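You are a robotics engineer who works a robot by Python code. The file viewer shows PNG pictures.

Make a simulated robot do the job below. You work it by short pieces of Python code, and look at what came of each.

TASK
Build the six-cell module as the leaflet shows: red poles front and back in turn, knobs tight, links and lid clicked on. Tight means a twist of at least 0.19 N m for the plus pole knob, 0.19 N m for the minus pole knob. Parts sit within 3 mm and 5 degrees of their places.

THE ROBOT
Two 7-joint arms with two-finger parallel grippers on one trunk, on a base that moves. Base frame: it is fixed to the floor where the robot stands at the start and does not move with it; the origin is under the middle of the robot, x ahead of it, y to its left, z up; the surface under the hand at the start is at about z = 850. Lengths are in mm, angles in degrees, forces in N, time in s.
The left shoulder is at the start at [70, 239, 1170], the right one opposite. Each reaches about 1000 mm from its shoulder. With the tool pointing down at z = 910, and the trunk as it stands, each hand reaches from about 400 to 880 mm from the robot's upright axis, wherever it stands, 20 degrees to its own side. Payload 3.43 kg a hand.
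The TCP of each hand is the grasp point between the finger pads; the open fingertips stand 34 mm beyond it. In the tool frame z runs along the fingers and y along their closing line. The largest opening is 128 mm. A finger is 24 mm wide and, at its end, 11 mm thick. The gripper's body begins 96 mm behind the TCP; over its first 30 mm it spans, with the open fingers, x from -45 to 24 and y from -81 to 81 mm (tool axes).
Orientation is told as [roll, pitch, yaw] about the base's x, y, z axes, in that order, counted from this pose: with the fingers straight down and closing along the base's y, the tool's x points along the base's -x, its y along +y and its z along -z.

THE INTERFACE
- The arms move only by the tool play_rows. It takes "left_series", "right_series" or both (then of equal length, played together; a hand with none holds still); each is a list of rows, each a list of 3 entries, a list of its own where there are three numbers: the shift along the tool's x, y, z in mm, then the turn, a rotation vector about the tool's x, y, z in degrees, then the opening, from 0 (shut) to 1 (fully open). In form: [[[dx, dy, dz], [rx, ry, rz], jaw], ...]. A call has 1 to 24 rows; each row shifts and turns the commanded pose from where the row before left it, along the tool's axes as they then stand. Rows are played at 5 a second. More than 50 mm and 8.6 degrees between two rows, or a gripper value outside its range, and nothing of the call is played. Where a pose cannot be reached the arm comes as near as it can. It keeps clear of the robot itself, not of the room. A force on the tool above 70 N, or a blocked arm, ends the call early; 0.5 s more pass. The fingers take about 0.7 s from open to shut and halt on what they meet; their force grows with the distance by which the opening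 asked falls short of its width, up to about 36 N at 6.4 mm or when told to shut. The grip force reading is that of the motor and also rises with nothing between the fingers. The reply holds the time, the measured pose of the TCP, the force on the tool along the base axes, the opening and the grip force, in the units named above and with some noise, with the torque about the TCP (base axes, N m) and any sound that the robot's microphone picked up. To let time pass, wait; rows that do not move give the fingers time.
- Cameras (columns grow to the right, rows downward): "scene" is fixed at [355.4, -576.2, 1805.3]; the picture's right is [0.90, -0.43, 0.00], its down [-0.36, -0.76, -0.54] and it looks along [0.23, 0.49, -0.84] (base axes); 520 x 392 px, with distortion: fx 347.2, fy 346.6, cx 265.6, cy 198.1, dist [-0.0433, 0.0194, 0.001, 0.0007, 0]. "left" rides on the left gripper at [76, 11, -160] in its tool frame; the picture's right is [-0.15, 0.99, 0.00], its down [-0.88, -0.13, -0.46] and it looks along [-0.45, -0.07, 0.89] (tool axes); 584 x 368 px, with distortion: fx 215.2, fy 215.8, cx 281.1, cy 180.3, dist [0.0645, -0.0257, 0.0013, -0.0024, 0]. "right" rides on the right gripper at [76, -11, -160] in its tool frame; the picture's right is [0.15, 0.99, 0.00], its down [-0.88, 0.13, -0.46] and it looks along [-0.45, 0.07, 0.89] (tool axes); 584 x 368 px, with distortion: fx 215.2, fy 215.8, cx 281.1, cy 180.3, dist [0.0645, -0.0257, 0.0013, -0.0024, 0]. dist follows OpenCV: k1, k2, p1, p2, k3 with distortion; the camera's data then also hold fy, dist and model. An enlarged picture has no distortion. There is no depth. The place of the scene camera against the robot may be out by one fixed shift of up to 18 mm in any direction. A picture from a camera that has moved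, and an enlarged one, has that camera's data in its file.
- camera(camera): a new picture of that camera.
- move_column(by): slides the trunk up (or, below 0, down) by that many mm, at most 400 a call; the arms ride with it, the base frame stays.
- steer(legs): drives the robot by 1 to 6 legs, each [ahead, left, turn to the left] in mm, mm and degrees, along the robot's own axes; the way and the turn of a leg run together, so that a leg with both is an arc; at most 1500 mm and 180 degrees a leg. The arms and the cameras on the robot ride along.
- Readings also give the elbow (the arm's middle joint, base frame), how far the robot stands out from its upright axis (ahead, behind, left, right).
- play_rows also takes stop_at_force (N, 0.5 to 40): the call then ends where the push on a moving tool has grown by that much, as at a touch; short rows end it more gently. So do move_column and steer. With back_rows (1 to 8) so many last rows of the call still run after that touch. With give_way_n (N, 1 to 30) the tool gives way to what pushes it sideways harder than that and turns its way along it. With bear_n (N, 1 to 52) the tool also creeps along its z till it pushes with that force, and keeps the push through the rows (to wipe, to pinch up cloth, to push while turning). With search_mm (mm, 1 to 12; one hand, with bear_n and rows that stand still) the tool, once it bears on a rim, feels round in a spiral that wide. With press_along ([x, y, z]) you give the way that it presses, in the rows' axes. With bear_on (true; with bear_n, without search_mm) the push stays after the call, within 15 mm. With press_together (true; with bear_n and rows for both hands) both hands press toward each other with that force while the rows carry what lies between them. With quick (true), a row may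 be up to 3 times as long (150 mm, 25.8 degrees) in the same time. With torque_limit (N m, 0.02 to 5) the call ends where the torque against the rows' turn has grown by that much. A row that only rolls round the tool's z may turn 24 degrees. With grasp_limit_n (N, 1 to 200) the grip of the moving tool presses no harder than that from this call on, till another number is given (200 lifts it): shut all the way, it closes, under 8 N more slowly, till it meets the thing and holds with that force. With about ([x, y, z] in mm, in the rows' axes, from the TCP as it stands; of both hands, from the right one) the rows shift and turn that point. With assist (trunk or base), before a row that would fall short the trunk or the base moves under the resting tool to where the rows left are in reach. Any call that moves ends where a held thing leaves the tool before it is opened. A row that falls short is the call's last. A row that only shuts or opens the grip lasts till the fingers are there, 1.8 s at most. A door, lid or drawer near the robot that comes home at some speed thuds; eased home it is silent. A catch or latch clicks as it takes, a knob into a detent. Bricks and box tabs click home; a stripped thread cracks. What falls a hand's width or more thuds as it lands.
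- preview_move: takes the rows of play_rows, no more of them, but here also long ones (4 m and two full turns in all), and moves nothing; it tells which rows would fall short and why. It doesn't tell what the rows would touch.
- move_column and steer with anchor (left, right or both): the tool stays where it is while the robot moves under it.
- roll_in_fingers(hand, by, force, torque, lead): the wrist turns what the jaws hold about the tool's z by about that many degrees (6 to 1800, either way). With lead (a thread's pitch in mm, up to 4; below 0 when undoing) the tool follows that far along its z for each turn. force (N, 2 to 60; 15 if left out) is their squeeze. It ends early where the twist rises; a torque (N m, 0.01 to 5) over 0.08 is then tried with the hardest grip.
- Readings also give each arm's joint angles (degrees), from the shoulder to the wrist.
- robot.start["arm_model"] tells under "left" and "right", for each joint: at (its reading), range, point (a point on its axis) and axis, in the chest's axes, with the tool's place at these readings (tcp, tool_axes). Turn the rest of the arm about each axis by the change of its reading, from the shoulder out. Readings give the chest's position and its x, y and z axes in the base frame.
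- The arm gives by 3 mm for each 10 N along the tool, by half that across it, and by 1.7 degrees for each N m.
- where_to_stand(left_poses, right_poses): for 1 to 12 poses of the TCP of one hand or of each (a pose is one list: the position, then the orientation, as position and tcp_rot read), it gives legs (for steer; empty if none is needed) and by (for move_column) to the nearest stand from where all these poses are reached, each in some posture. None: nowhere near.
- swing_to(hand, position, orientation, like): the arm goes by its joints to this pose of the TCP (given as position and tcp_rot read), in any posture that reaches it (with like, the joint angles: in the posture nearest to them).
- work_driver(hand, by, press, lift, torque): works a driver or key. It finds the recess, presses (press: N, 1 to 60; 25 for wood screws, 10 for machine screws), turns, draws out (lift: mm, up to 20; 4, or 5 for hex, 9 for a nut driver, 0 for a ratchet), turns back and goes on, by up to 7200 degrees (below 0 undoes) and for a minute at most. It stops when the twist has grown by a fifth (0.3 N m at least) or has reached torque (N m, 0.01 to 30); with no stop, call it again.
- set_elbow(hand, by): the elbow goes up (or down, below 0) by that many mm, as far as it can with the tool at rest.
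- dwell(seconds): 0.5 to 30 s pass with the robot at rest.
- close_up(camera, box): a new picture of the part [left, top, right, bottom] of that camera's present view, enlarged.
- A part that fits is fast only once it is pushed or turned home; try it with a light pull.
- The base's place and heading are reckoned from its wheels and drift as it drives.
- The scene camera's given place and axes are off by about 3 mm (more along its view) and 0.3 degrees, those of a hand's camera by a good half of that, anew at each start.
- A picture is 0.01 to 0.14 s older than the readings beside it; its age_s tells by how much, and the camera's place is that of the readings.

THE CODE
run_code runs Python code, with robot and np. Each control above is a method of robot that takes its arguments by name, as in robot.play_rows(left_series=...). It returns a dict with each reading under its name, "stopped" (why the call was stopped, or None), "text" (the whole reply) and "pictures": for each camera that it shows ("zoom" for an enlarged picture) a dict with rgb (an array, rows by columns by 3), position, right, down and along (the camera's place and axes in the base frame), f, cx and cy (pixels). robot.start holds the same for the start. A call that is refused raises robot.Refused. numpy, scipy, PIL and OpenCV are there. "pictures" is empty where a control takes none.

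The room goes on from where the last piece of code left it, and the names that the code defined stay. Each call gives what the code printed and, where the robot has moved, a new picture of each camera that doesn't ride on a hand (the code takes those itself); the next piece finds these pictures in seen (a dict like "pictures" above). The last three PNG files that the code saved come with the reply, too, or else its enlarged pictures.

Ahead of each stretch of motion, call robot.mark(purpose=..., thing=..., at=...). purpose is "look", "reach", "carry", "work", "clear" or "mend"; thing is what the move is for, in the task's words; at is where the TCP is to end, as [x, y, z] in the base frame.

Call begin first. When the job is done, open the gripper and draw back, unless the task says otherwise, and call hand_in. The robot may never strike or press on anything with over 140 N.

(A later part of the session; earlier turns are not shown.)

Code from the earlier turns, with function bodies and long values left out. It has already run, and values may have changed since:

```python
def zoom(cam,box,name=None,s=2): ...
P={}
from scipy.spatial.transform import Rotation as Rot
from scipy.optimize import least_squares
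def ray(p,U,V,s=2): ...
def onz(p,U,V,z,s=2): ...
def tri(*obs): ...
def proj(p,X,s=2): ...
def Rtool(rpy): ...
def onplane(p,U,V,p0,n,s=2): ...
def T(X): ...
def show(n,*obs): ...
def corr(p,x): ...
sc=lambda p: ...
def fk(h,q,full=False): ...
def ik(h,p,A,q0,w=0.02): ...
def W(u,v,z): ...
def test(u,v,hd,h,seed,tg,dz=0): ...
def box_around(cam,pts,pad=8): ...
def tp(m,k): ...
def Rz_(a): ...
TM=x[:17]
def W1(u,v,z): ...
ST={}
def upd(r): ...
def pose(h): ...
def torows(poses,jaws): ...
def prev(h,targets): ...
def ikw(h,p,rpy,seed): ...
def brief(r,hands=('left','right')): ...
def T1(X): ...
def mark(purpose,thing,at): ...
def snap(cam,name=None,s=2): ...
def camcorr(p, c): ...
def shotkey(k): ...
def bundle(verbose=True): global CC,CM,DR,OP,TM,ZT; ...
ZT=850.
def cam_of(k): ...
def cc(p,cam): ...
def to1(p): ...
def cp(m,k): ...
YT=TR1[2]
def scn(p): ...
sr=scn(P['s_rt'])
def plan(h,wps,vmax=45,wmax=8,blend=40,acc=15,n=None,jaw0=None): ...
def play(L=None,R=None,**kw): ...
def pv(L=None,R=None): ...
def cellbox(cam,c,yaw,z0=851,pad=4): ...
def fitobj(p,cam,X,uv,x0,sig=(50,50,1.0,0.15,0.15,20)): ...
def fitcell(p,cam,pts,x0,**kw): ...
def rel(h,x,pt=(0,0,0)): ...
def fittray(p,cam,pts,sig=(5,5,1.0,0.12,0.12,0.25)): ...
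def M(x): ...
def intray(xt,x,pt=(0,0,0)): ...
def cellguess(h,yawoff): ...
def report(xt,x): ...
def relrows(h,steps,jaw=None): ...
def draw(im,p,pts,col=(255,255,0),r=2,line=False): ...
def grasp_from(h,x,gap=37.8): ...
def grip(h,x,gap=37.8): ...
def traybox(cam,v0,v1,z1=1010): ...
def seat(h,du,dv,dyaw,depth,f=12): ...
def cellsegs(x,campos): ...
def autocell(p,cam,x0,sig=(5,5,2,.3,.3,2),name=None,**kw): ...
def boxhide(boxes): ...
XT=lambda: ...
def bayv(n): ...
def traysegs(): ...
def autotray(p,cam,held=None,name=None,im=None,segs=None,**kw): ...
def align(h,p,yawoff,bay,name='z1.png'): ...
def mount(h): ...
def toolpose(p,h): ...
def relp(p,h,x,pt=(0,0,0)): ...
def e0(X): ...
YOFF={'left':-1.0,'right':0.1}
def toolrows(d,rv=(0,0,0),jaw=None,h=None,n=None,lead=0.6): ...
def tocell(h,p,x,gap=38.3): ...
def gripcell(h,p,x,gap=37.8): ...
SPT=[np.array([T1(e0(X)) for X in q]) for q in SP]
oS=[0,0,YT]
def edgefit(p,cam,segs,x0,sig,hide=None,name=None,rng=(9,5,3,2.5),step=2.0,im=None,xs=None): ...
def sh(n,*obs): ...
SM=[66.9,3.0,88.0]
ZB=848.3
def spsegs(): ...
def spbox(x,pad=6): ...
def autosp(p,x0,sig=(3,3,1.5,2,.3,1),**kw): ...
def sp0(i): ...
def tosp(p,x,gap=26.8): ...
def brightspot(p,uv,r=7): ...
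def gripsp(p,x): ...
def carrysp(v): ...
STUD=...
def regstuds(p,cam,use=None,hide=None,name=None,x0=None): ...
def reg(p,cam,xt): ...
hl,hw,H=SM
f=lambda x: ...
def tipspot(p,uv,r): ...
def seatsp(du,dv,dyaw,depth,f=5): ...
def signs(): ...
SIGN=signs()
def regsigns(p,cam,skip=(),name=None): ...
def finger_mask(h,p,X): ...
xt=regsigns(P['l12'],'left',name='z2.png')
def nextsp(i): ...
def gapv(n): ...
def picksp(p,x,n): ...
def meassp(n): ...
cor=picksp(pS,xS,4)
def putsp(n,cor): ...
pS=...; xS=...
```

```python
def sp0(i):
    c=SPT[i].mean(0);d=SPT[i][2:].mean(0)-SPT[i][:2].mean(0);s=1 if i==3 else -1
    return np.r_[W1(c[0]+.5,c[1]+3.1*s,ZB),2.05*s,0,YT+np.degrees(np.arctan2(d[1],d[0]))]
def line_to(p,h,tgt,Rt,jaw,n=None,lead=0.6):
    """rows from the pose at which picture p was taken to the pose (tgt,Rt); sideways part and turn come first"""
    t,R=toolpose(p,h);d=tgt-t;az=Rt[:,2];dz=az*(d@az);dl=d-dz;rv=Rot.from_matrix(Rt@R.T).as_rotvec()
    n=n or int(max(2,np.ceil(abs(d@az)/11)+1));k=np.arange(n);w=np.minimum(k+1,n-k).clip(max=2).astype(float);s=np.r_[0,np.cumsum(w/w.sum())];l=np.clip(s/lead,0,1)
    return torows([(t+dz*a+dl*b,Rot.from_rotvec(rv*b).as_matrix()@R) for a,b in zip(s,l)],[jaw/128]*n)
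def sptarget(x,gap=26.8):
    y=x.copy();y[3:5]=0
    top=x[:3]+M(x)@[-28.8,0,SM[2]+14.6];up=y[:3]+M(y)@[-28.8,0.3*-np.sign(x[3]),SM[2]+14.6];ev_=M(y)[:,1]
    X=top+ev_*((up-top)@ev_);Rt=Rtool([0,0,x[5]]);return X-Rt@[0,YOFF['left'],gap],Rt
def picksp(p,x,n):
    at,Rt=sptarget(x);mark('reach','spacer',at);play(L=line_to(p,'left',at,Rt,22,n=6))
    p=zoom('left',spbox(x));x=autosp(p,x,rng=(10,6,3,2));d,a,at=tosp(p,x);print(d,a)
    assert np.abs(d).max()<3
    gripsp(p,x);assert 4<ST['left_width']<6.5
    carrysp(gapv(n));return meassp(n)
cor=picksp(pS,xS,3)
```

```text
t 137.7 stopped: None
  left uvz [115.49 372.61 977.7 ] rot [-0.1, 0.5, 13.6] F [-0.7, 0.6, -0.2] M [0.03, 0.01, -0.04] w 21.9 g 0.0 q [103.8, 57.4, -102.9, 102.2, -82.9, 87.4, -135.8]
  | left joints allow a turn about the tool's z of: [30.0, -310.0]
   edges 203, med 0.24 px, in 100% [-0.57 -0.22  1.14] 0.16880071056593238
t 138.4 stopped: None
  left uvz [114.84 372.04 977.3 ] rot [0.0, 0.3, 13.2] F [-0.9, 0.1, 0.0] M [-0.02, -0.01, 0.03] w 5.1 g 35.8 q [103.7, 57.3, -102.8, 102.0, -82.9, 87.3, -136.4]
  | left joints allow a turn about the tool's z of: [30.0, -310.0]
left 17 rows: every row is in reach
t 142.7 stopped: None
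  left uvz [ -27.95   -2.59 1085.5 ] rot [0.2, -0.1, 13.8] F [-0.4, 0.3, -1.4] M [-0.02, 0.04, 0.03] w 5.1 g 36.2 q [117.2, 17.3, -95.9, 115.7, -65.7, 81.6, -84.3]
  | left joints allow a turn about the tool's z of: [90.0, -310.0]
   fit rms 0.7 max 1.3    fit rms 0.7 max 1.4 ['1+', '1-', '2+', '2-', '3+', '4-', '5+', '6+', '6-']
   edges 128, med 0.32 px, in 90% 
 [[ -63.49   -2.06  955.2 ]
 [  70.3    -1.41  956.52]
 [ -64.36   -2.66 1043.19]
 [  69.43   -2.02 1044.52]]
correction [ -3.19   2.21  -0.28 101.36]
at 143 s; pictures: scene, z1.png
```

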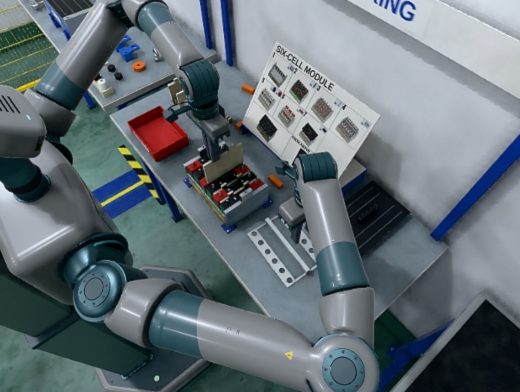

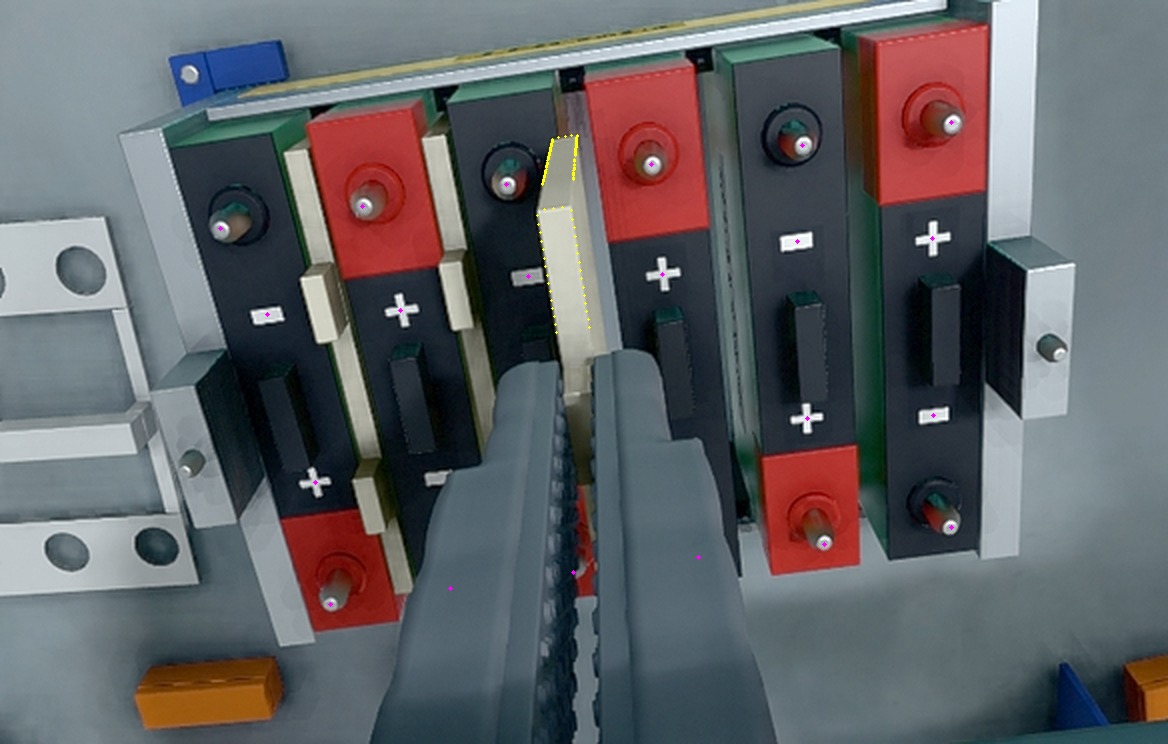

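```python
if putsp(3,cor):
    pS,xS=nextsp(3)
```

```text
t 148.0 stopped: None
  left uvz [-30.24   1.56 983.7 ] rot [0.3, 0.2, 13.3] F [-0.1, 0.2, 2.9] M [-0.03, 0.11, 0.0] w 5.1 g 36.0 q [108.8, 16.5, -102.6, 120.5, -77.7, 75.3, -79.6]
  | left joints allow a turn about the tool's z of: [90.0, -290.0]
sank 101.79999999999995 of 101.36106355518507
t 148.6 stopped: None
  left uvz [-31.01   0.92 980.4 ] rot [0.1, -0.3, 13.3] F [0.1, 1.2, 0.0] M [-0.01, -0.04, 0.0] w 14.0 g 0.0 q [108.7, 16.6, -102.7, 121.0, -78.3, 75.0, -79.1]
  | left joints allow a turn about the tool's z of: [90.0, -290.0]
t 152.6 stopped: None
  left uvz [ 118.23  422.65 1030.7 ] rot [0.0, 0.2, 14.1] F [-0.6, -0.7, -0.1] M [0.03, 0.0, 0.01] w 22.1 g 0.1 q [111.1, 60.2, -105.0, 97.2, -79.3, 92.1, -143.1]
  | left joints allow a turn about the tool's z of: [30.0, -320.0]
   edges 68, med 0.47 px, in 79% [575.39 501.51 848.39   3.26   0.04  15.21] (array([-5.42, -0.24, 52.22]), np.float64(-0.9036984698068409), array([547.58, 494.58, 977.65]))
at 153 s; pictures: scene, z2.png, z1.png
```

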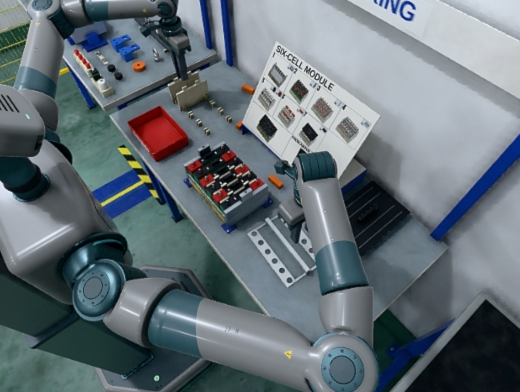

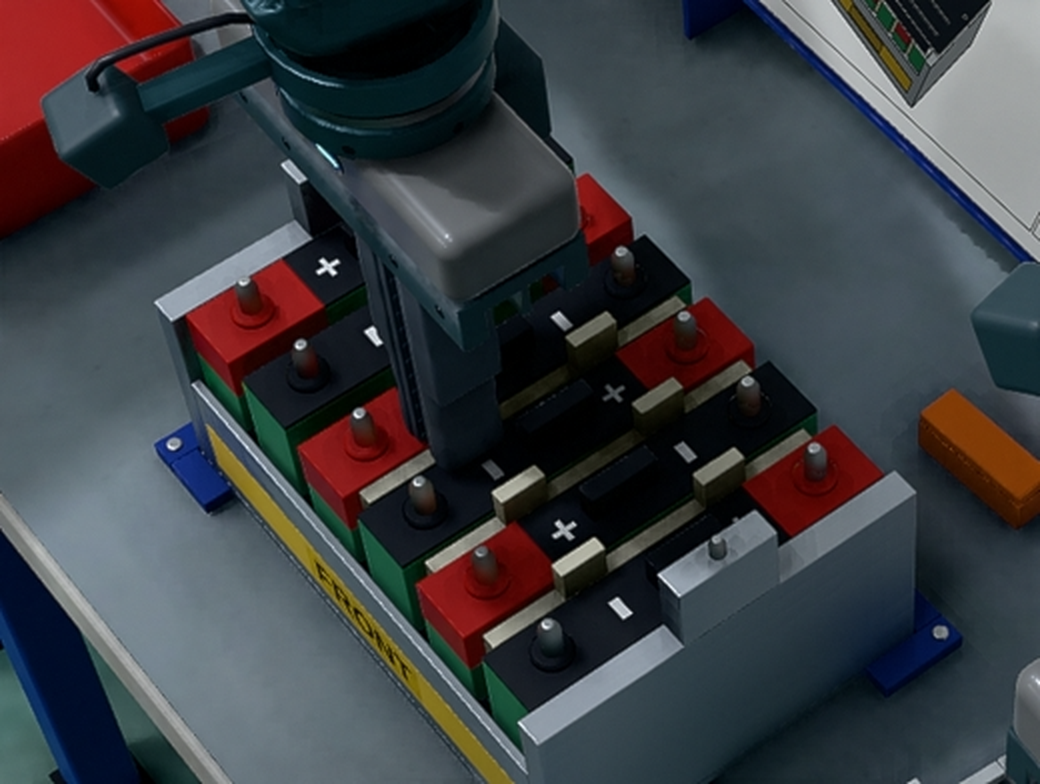

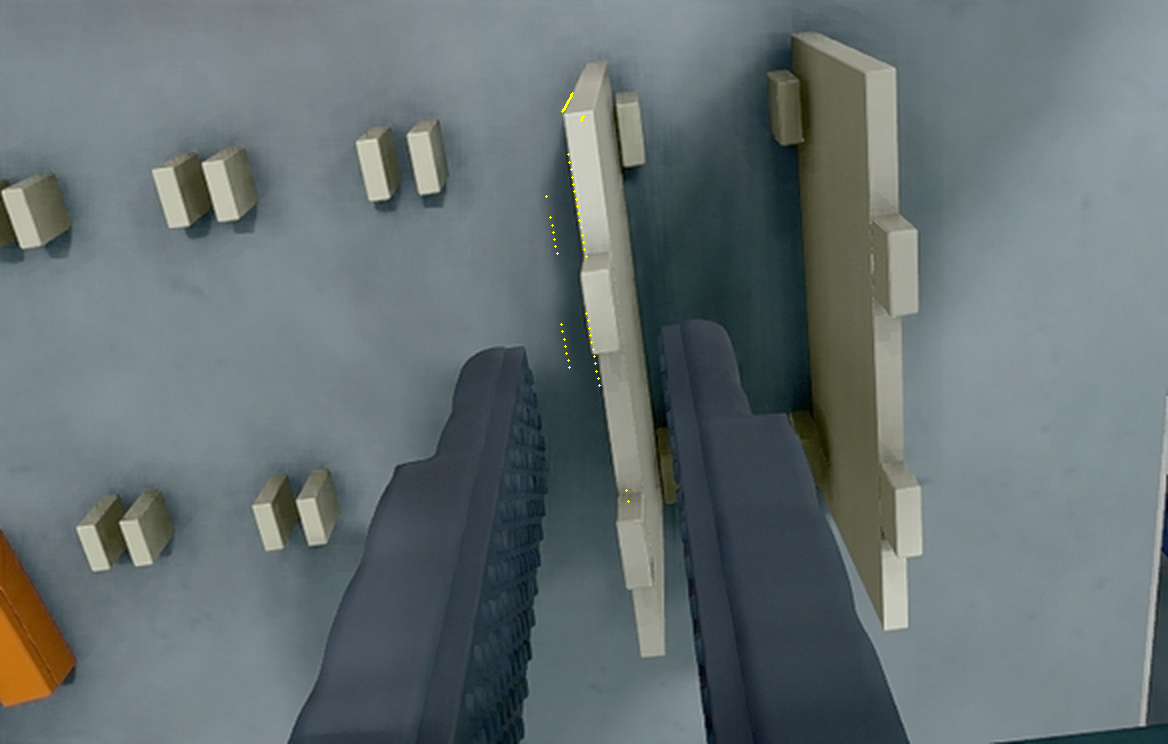

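```python
x=fitobj(pS,'left',[(-hl,-hw,H),(-hl,hw,H),(-hl,-hw,0),(-hl,hw,0),(hl,-hw,H),(hl,hw,H),(-37.6,-2.8,H+14.6),(-37.6,2.8,H+14.6),(-20,-2.8,H+14.6),(-20,2.8,H+14.6)],[(563,114),(591,112),(586,64),(607,62),(642,657),(665,655),(581,273),(608,271),(593,353),(619,351)],sp0(3),(8,8,1.5,2,.3,2));print(x)
xS=autosp(pS,x,name='z2.png',rng=(3,2));print(xS,tosp(pS,xS))
cor=picksp(pS,xS,2)
```

```text
fit rms 0.6 max 1.4 [568.69 502.53 846.27   2.17  -0.22  13.64]
   edges 224, med 0.24 px, in 100% [568.38 502.52 846.56   2.25  -0.21  13.53] (array([ 1.57,  3.3 , 54.12]), np.float64(0.7815249865053033), array([539.93, 496.29, 975.78]))
t 154.3 stopped: None
  left uvz [114.86 424.89 974.8 ] rot [-0.3, 0.0, 13.7] F [0.1, -1.0, -0.3] M [0.03, 0.04, 0.0] w 22.1 g 0.0 q [107.7, 61.4, -108.0, 99.1, -82.0, 86.0, -143.4]
  | left joints allow a turn about the tool's z of: [20.0, -320.0]
   edges 192, med 0.24 px, in 100% [-0.77  0.56 -1.64] 0.29146422770892855
t 155.0 stopped: None
  left uvz [115.79 426.21 977.3 ] rot [-0.3, 0.1, 13.3] F [0.2, -0.7, 0.0] M [-0.04, -0.01, -0.02] w 4.9 g 35.8 q [107.7, 61.2, -108.0, 98.7, -81.8, 86.2, -144.2]
  | left joints allow a turn about the tool's z of: [20.0, -320.0]
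left 17 rows: every row is in reach
t 159.7 stopped: None
  left uvz [ -28.75   35.24 1085.4 ] rot [0.2, -0.1, 13.7] F [0.3, -0.5, -1.4] M [-0.03, 0.05, -0.02] w 4.9 g 36.2 q [119.6, 22.4, -98.8, 119.2, -64.7, 79.9, -87.1]
  | left joints allow a turn about the tool's z of: [90.0, -300.0]
   fit rms 0.7 max 1.3    fit rms 0.7 max 1.7 ['1+', '1-', '2-', '3+', '4-', '5+', '5-', '6+', '6-']
   edges 117, med 0.21 px, in 91% 
 [[ -64.79   35.41  955.32]
 [  69.01   35.9   955.59]
 [ -64.96   34.96 1043.32]
 [  68.84   35.46 1043.59]]
correction [ -2.07   0.73  -0.21 100.96]
at 160 s; pictures: scene, z2.png, z1.png
```

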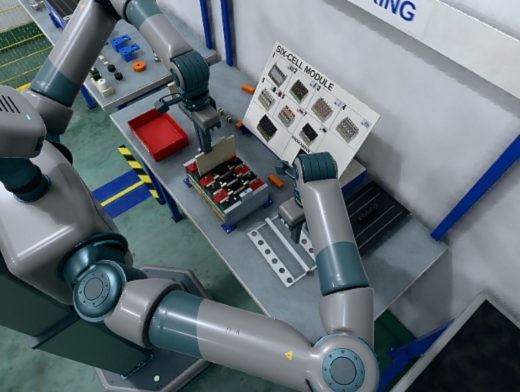

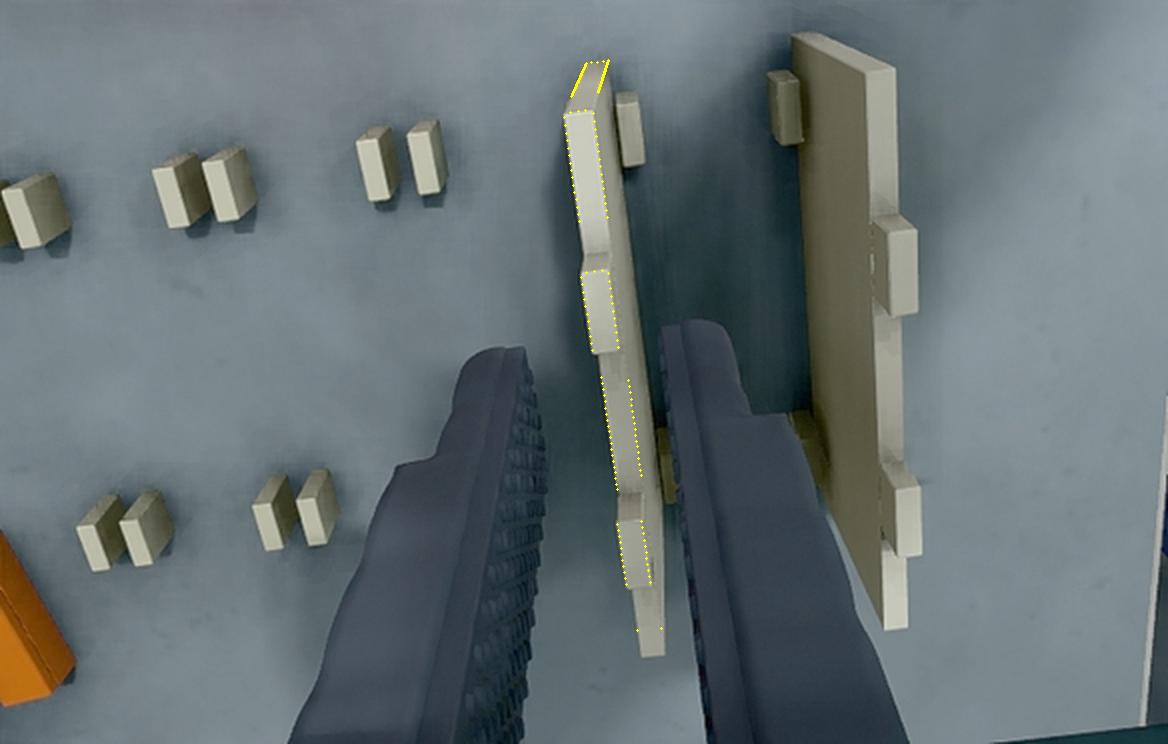

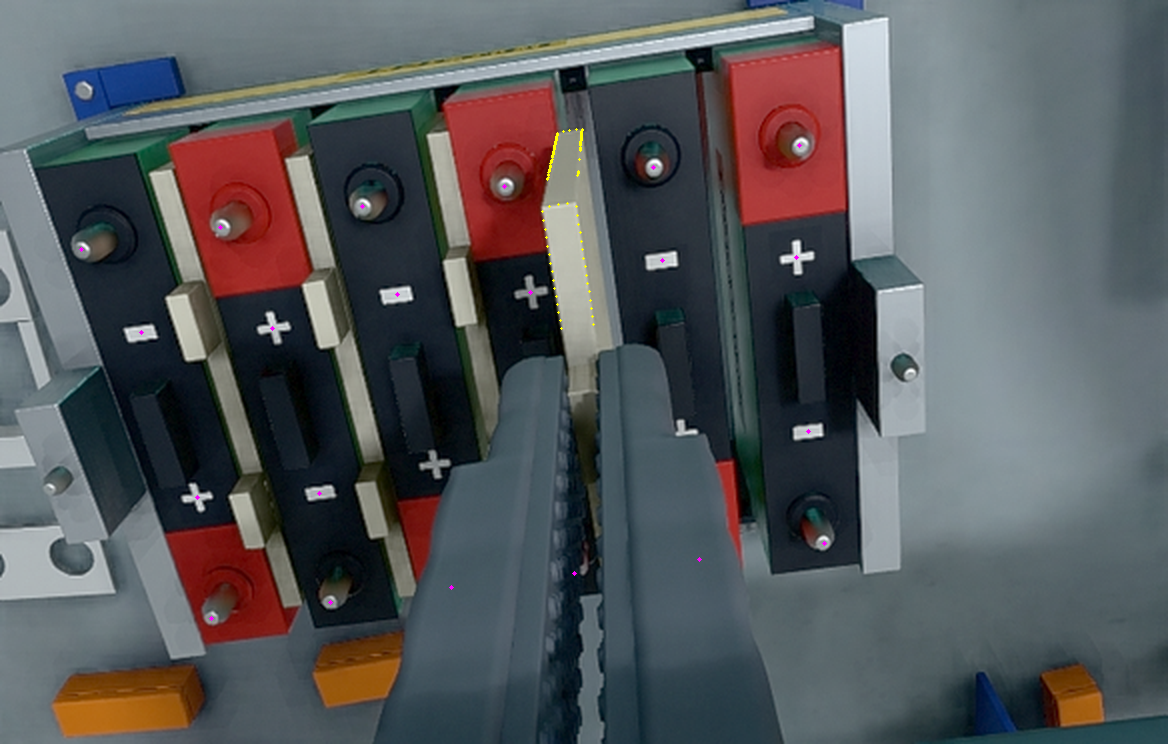

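```python
for i in(3,4): SPT[i][:,1]+=2.2
if putsp(2,cor):
    pS,xS=nextsp(4)
```

```text
t 165.3 stopped: None
  left uvz [-30.77  35.83 981.5 ] rot [0.2, 0.1, 13.2] F [-0.1, 0.5, -1.0] M [0.03, -0.01, -0.02] w 4.9 g 36.4 q [111.3, 21.0, -106.1, 124.0, -77.7, 72.7, -81.7]
  | left joints allow a turn about the tool's z of: [90.0, -290.0]
sank 103.90000000000009 of 100.95594318700046
t 165.9 stopped: None
  left uvz [-30.6   35.68 981.7 ] rot [0.2, 0.1, 13.2] F [0.2, 0.4, -0.4] M [0.01, 0.01, 0.03] w 13.9 g 0.0 q [111.3, 20.9, -106.0, 123.9, -77.6, 72.8, -81.8]
  | left joints allow a turn about the tool's z of: [90.0, -290.0]
t 170.1 stopped: None
  left uvz [ 117.37  482.09 1026.1 ] rot [-0.1, 0.1, 13.7] F [-0.6, 0.4, -0.8] M [0.01, 0.0, -0.01] w 22.0 g 0.0 q [113.1, 63.7, -108.6, 92.4, -79.9, 91.7, -152.4]
  | left joints allow a turn about the tool's z of: [20.0, -330.0]
   edges 225, med 0.24 px, in 100% [557.04 553.4  847.7   -2.07  -0.3   13.49] (array([ 1.96, -1.17, 49.42]), np.float64(0.18981537831820106), array([528.2 , 547.81, 976.88]))
at 170 s; pictures: scene, z2.png, z1.png
```

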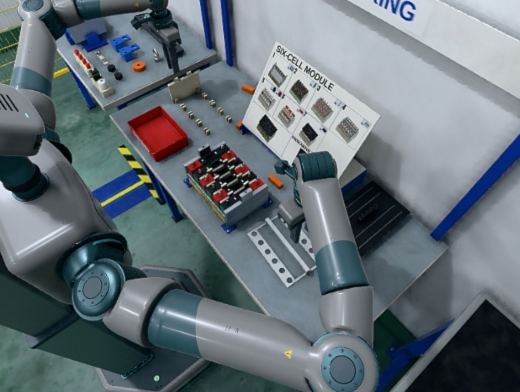

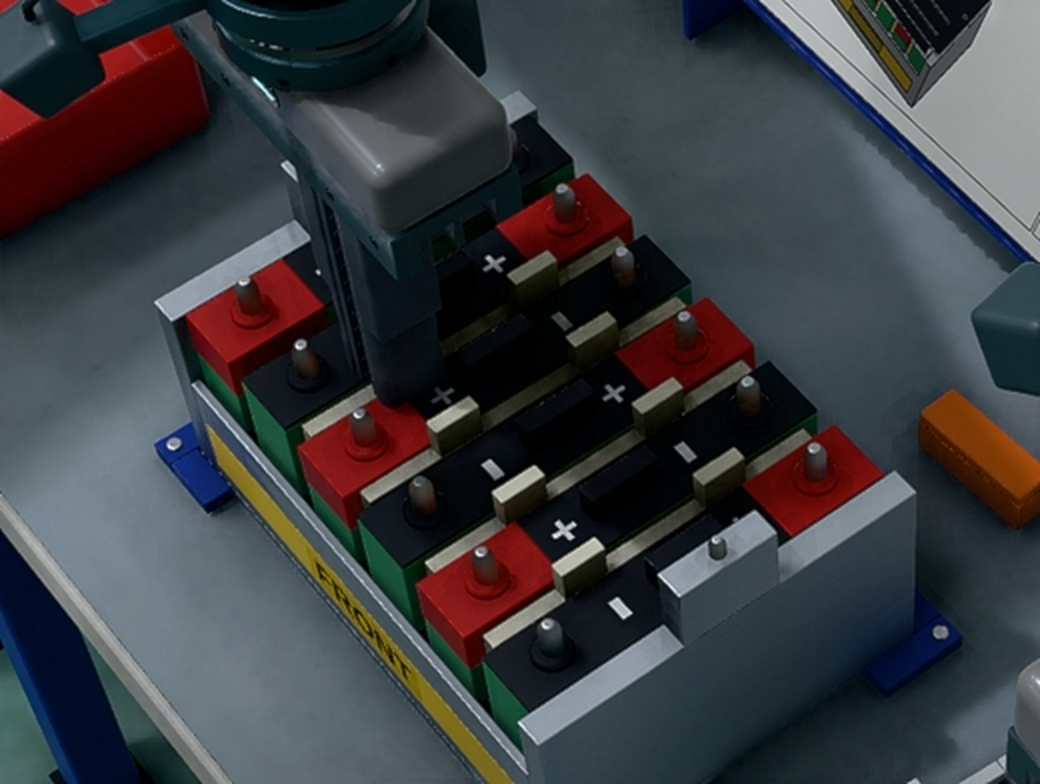

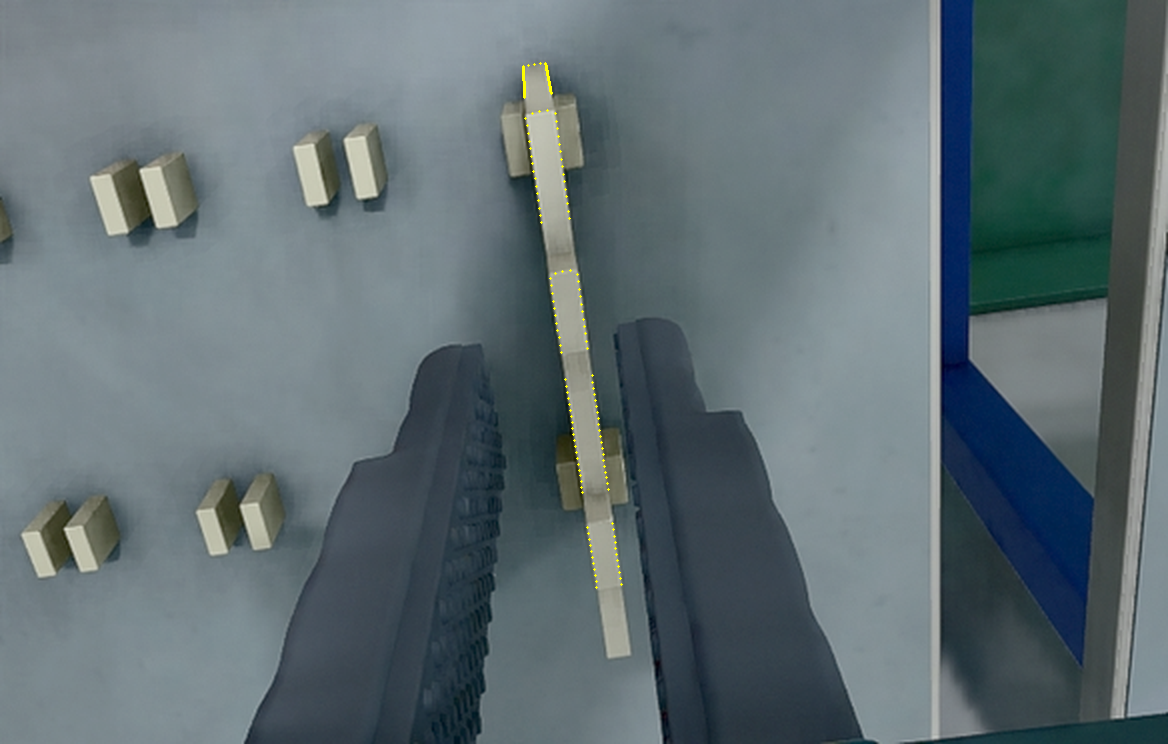

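```python
cor=picksp(pS,xS,1)
```

```text
t 171.8 stopped: None
  left uvz [114.41 481.35 977.9 ] rot [-0.3, -0.2, 13.0] F [-0.9, 0.4, -0.9] M [0.01, 0.0, -0.01] w 22.0 g 0.0 q [108.4, 65.0, -109.0, 94.6, -82.4, 86.6, -152.0]
  | left joints allow a turn about the tool's z of: [20.0, -330.0]
   edges 203, med 0.23 px, in 98% [-0.98  0.47  1.19] -0.3076163609348441
t 172.5 stopped: None
  left uvz [114.97 481.53 978.3 ] rot [-0.4, -0.2, 13.7] F [-1.0, -0.5, 2.5] M [-0.02, 0.01, 0.02] w 5.0 g 35.6 q [108.2, 64.9, -109.0, 94.2, -82.3, 86.6, -151.8]
  | left joints allow a turn about the tool's z of: [20.0, -330.0]
left 18 rows: every row is in reach
t 177.6 stopped: None
  left uvz [ -28.7    72.76 1084.6 ] rot [0.4, 0.1, 13.2] F [0.4, 0.0, -0.5] M [-0.01, 0.01, 0.01] w 5.0 g 35.9 q [121.7, 27.1, -101.8, 122.1, -64.2, 79.0, -90.6]
  | left joints allow a turn about the tool's z of: [90.0, -300.0]
   fit rms 0.7 max 1.4    fit rms 0.8 max 1.6 ['1+', '2-', '3+', '4+', '4-', '5+', '5-', '6+', '6-']
   edges 88, med 0.86 px, in 59% 
 [[ -69.74   73.41  957.47]
 [  63.98   73.05  952.87]
 [ -66.72   73.34 1045.41]
 [  67.     72.98 1040.82]]
correction [  2.12  -1.01   0.15 100.67]
at 178 s; pictures: scene, z1.png
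```

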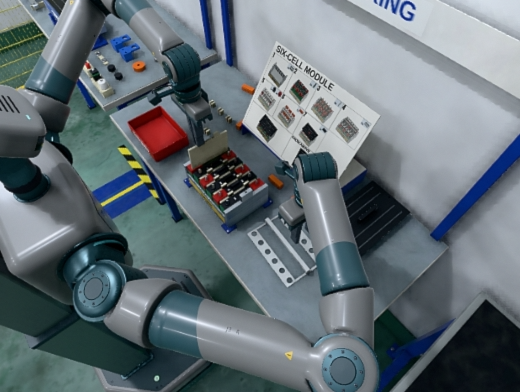

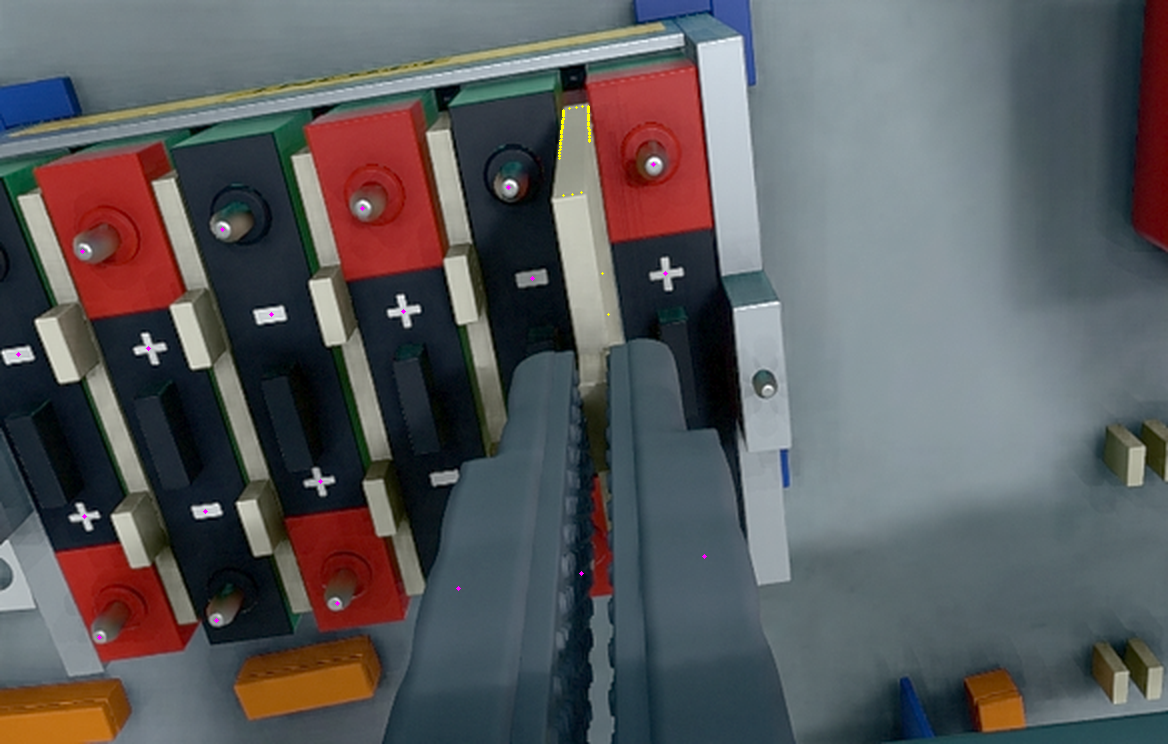

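```python
P['s14']=sc(zoom('scene',box_around('scene',[W1(u,v,z) for u in(-80,80) for v in(0,120) for z in(930,1060)],2),'z1.png'))
```

```text
at 178 s; pictures: z1.png
```

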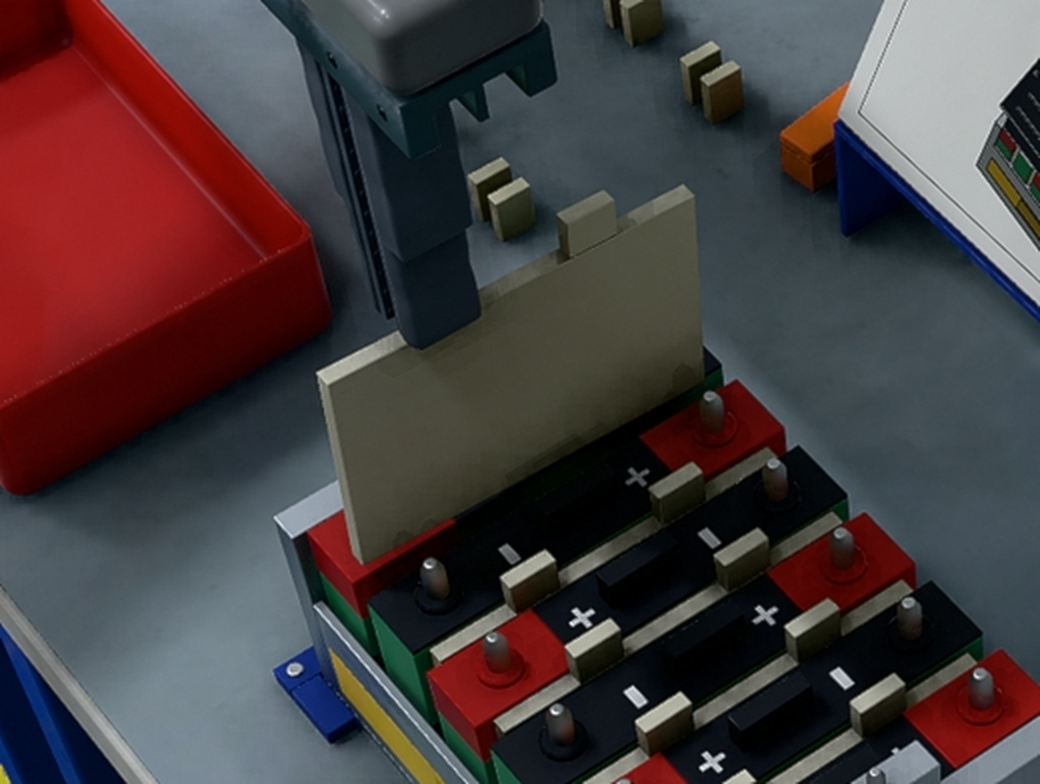

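```python
p=P['lsp'];xt=regsigns(p,'left');ql=reg(p,'left',xt)
xs=fitobj(P['s14'],'scene',[SIGN[n] for n in['2-','2+','3+','3-','4-','4+','5+','5-']]+[tp(TM,'s L f'),tp(TM,'w L f o')],[(510,553),(637,477),(582,618),(709,538),(635,697),(765,615),(712,761),(842,678),(294,669),(275,517)],XT(),(3,3,1,.05,.05,.1));print(T1(xs[:3]),xs[3:])
qs=reg(P['s14'],'scene',xs)
obs=[(ql,(-hl,-hw,0),(563,107)),(ql,(-hl,hw,0),(588,105)),(ql,(-hl,-hw,H),(552,198)),(ql,(-hl,hw,H),(584,195)),(qs,(-hl,hw,H),(316,373)),(qs,(-hl,-hw,H),(327,384)),(qs,(-hl,-hw,0),(363,564)),(qs,(hl,-hw,H),(694,195)),(qs,(hl,hw,H),(683,184)),(qs,(hl,-hw,0),(704,378))]
f=lambda x:np.concatenate([proj(q,M(x)@np.array(X)+x[:3])[0]-uv for q,X,uv in obs])
x=least_squares(f,np.r_[W1(0,72,957),0,0,YT]).x;print(f(x),x)
for n,X in[('front bottom',(-hl,0,0)),('back bottom',(hl,0,0)),('front top',(-hl,0,H)),('back top',(hl,0,H))]:print(n,T1(M(x)@np.array(X)+x[:3]))
xsp=x
```

```text
fit rms 0.7 max 1.4    fit rms 0.8 max 1.6 ['1+', '2-', '3+', '4+', '4-', '5+', '5-', '6+', '6-']
   fit rms 0.8 max 1.8 [ -0.22  -1.12 850.95] [ 0.02  0.01 13.46]
[ 1.73 -0.49  1.28 -2.27 -1.72  0.53  0.42 -1.55  0.81 -1.41  0.61 -0.17  1.02  3.13  0.93 -2.41  0.81 -2.61  1.6   2.04] [505.5  125.21 952.27   0.86   2.63  13.26]
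front bottom [-70.06  73.71 955.34]
back bottom [ 63.6   73.19 949.2 ]
front top [ -66.03   72.38 1043.24]
back top [  67.62   71.86 1037.1 ]
at 178 s; pictures: none, as the robot has not moved
```

```python
def objmove(p,h,xt,xo,goal):
    """tool pose that puts the object (pose xo, in the registered frame) at pose goal; given in the frame of picture p"""
    Rr_=M(xt)@M(XT()).T;back=lambda X:Rr_@(X-XT()[:3])+xt[:3]
    t,R=toolpose(p,h);Ro,po=Rr_@M(xo),back(xo[:3]);Rg,pg=Rr_@M(goal),back(goal[:3]);D=Rg@Ro.T
    return pg+D@(t-po),D@R
def go(p,h,stops,jaw):
    t,R=toolpose(p,h);return torows([(t,R)]+stops,[jaw/128]*len(stops))
v=gapv(1)
g=lambda z,k=1:objmove(p,'left',xt,xsp,np.r_[xsp[:3]*(1-k)+W1(0,v,z)*k,xsp[3:]*(1-k)+np.array([0,0,YT])*k])
stops=[g(952,.5),g(951)]+[g(z) for z in np.linspace(946,857,15)]+[g(z) for z in(855,853.8,852.6,851.4,850.2)]
rows=go(p,'left',stops,0);print(np.round([r_[0]+r_[1] for r_ in rows[:4]],2))
z0=ST['left_position'][2];mark('carry','spacer',W1(-28.8,v,982))
play(L=rows,stop_at_force=5);print(z0-ST['left_position'][2])
P['sl']=sc(zoom('scene',box_around('scene',[W1(u,v,z) for u in(-80,80) for v in(-110,110) for z in(920,980)],2),'z2.png'))
P['l15']=zoom('left',box_around('left',[W1(u,v,z) for u in(-85,60) for v in(-20,120) for z in(930,960)],2),'z1.png')
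```

```text
[[ 1.4   0.29  0.74  0.43 -1.31 -0.14]
 [ 1.43  0.29  1.79  0.42 -1.31 -0.13]
 [ 0.24  0.02  4.99  0.    0.   -0.  ]
 [ 0.3   0.02  6.35  0.    0.   -0.  ]]
t 183.2 stopped: stopped in row 22 (left hand): the force on the tool changed by as much as was asked; the commanded pose now lies on the row's line, as far along as the tool got
  left uvz [-30.97  71.87 984.6 ] rot [-0.4, -2.8, 13.6] F [-0.3, 1.0, 0.1] M [0.13, -0.06, 0.0] w 5.0 g 35.5 q [114.2, 25.8, -108.8, 128.9, -80.4, 70.7, -81.2]
  | left joints allow a turn about the tool's z of: [90.0, -280.0]
  | stopped in row 22 (left hand): the force on the tool changed by as much as was asked; the commanded pose now lies on the row's line, as far along as the tool got
99.99999999999989
at 183 s; pictures: scene, z2.png, z1.png
```

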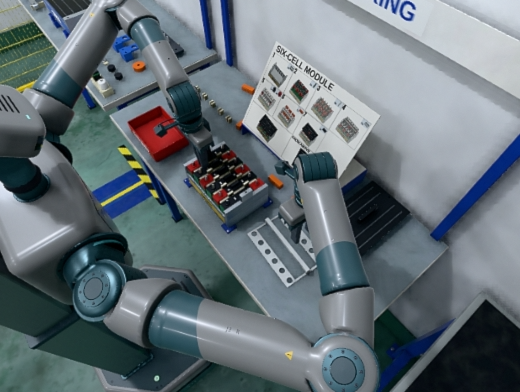

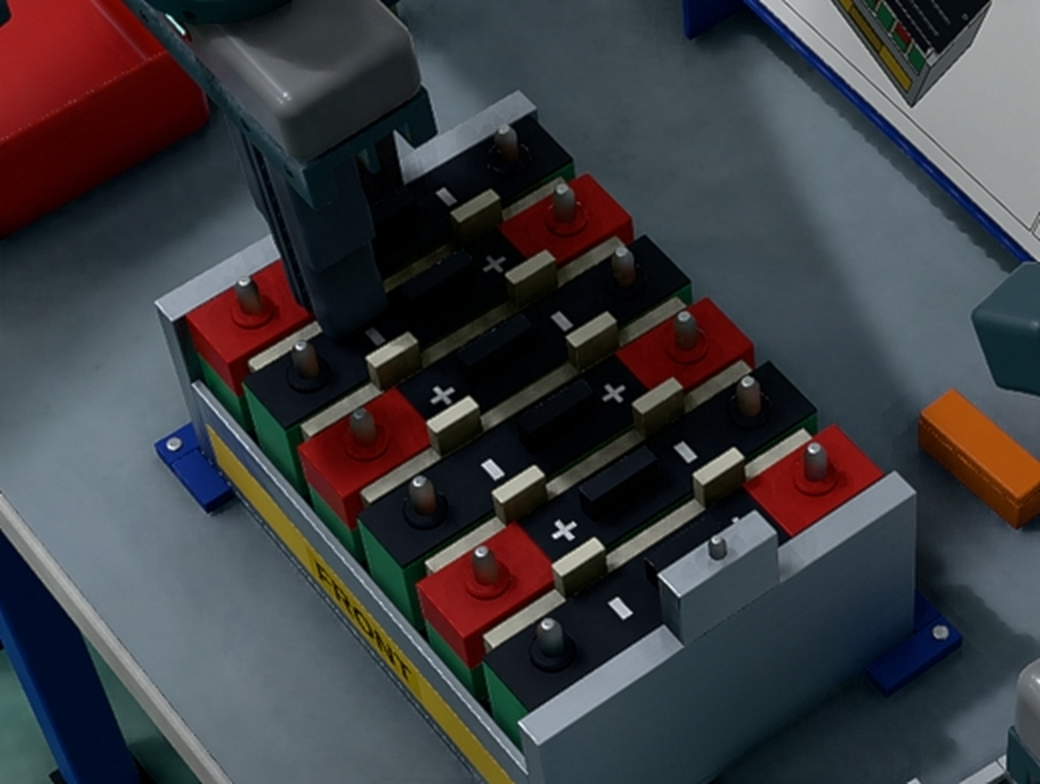

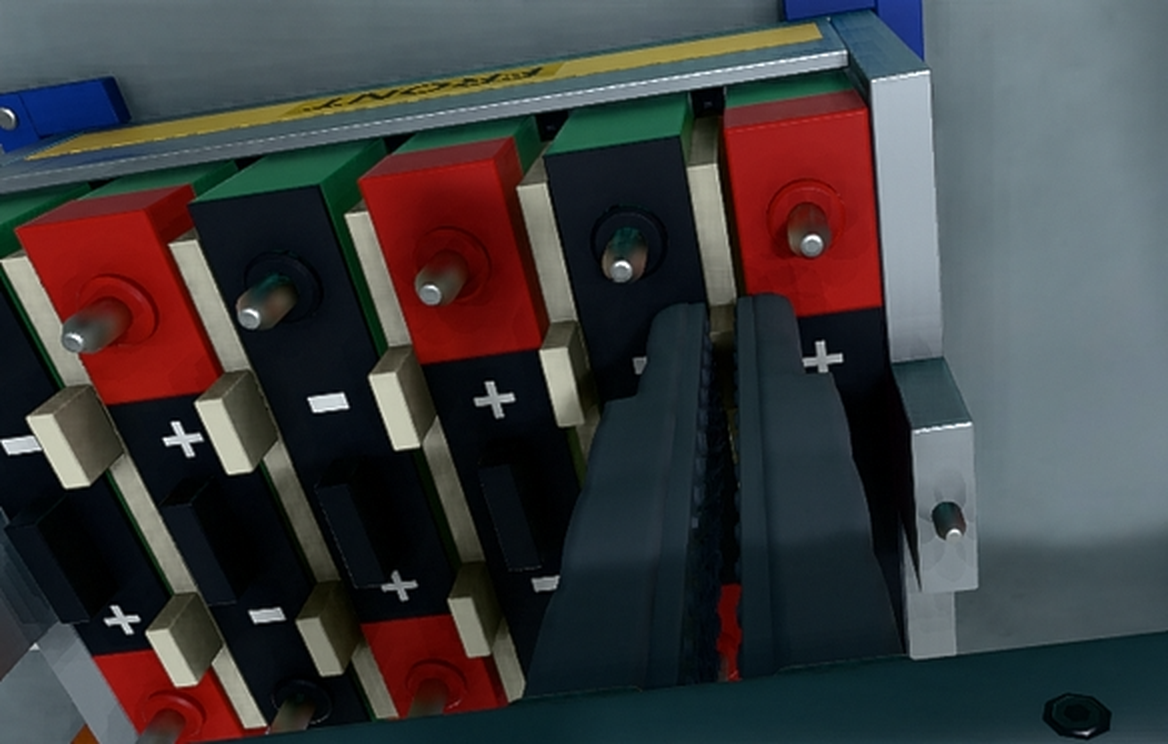

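```python
P['r_fr2']=zoom('right',box_around('right',[W1(u,v,z) for u in(-65,105) for v in(-160,-390) for z in(848,876)],2),'z1.png')
print('wall foot',[T1(onz(sr,*uv,0)) for uv in[(440,440),(555,555)]])
P['s_fr2']=sc(zoom('scene',box_around('scene',[W1(u,v,z) for u in(-60,100) for v in(-330,-390) for z in(848,876)],2),'z2.png'))
P['s_kn']=sc(zoom('scene',box_around('scene',[W1(u,v,z) for u in(40,85) for v in(-420,-470) for z in(848,870)],2),'z3.png'))
```

```text
wall foot [array([ 490.86, -608.89,    0.  ]), array([ 492.25, -789.79,    0.  ])]
at 183 s; pictures: z1.png, z2.png, z3.png
```

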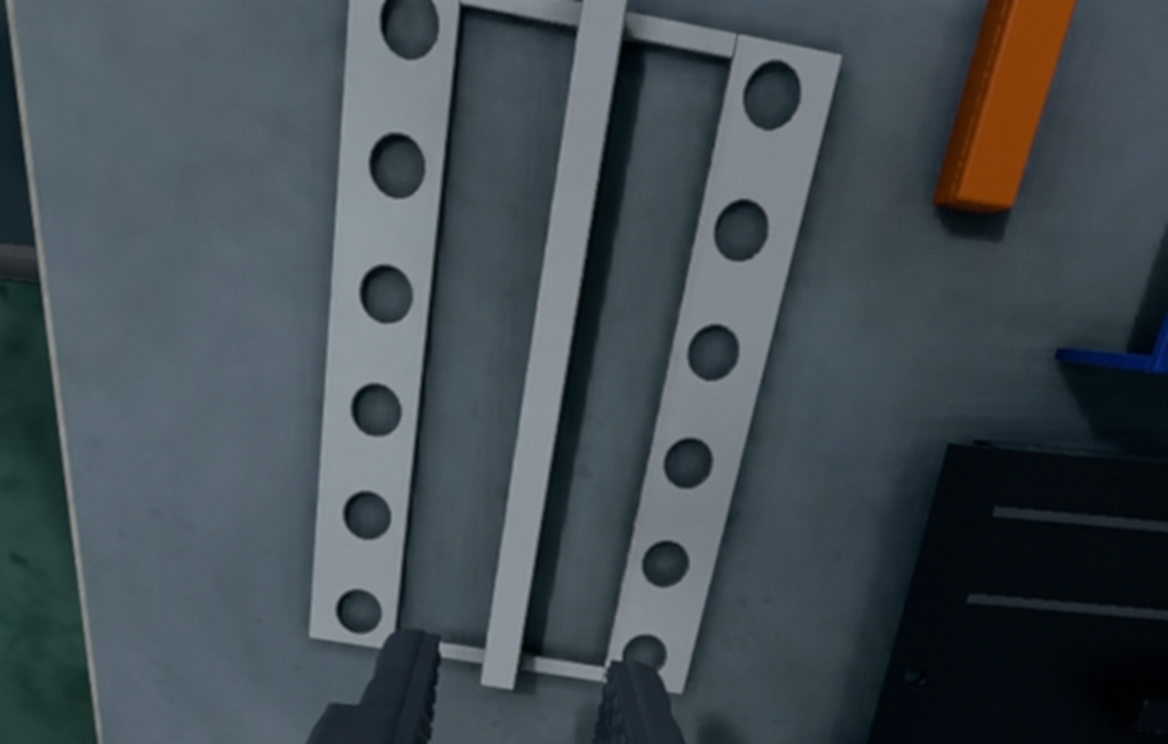

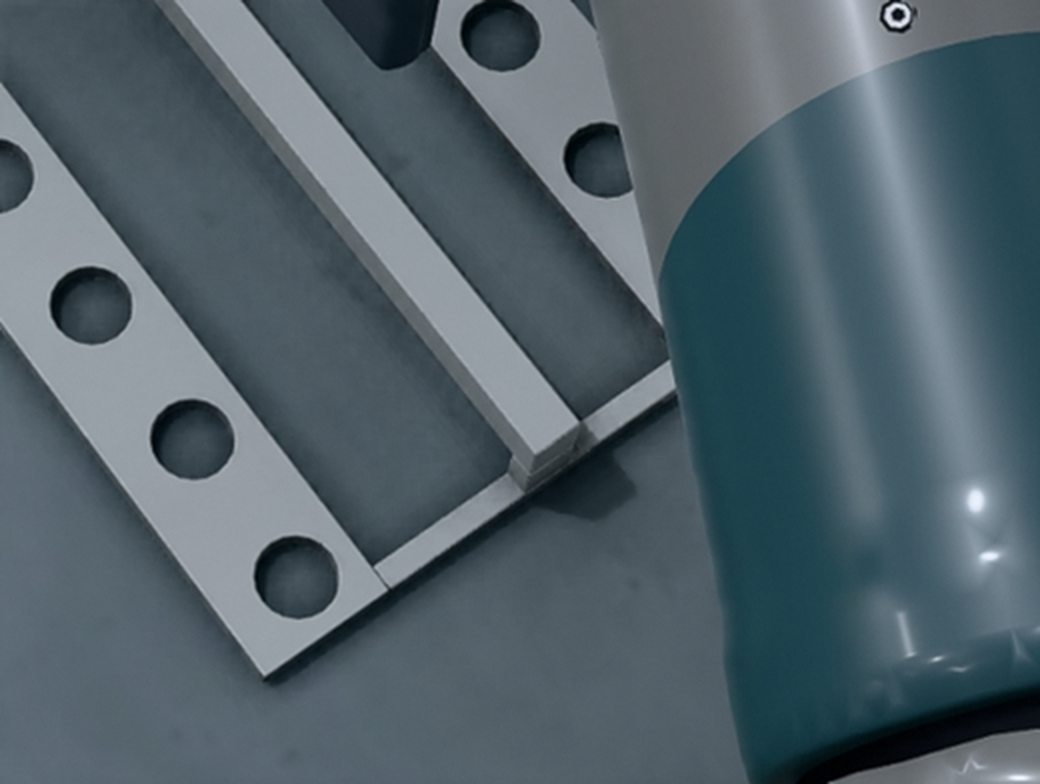

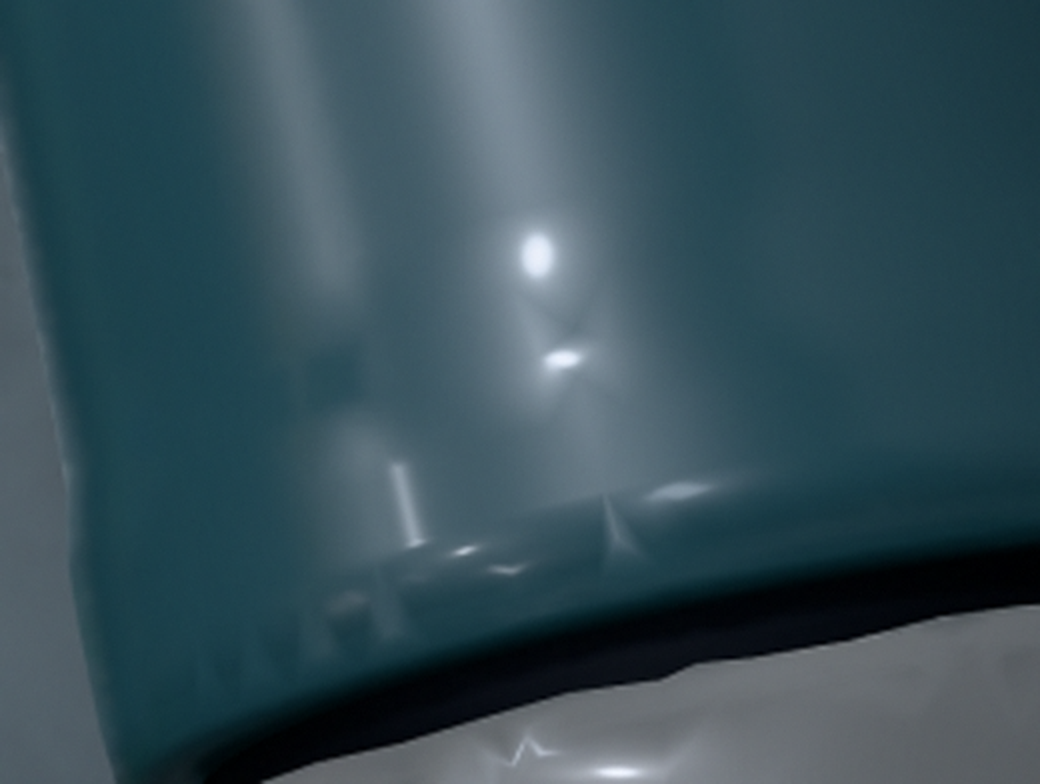

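```python
p=P['r_fr2']
hp={(-1,1):(409,24),(-1,2):(397,165),(-1,3):(386,294),(-1,4):(376,410),(-1,5):(367,515),(-1,6):(358,610),(1,1):(772,95),(1,2):(741,230),(1,3):(713,352),(1,4):(688,463),(1,5):(665,563)}
xFr=fitobj(p,'right',[(54.9*s_,bayv(n),0) for s_,n in hp],list(hp.values()),np.r_[W1(19.8,-274.3,851.4),0,0,YT-4.1],(5,5,2,.15,.15,2));print(xFr,T1(xFr[:3]))
q=cc(p,'right');inF=lambda X:M(xFr).T@(X-xFr[:3])
for n,uv in[('corner bL',(841,54)),('corner fR',(309,637)),('corner bR',(682,693)),('strip in',(738,34)),('bar in',(731,59)),('hole l',(743,92)),('hole r',(801,98))]:print(n,inF(onz(q,*uv,xFr[2])))
s=scn(P['s_fr2'])
for a,b in[((481,685),(535,456)),((514,689),(578,425))]:
    X,e=tri((q,*a),(s,*b));print(inF(X),e)
print([T1(onz(sr,*uv,0)) for uv in[(400,482),(490,570)]])
```

```text
fit rms 0.5 max 1.5 [ 607.71 -208.    852.47    0.01   -0.02    9.21] [  18.46 -274.4   852.47]
corner bL [ 72.65 102.88  -0.04]
corner fR [ -72.83 -103.11    0.04]
corner bR [  73.02 -102.76   -0.01]
strip in [ 41.16 102.64  -0.03]
bar in [40.64 96.49 -0.03]
hole l [46.27 89.21 -0.03]
hole r [63.99 90.56 -0.03]
[  -5.59 -102.82   24.01] [0.08 0.08]
[   6.26 -102.59   23.21] [0.26 0.26]
[array([ 410.6 , -611.14,    0.  ]), array([ 416.12, -750.24,    0.  ])]
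at 183 s; pictures: none, as the robot has not moved
```

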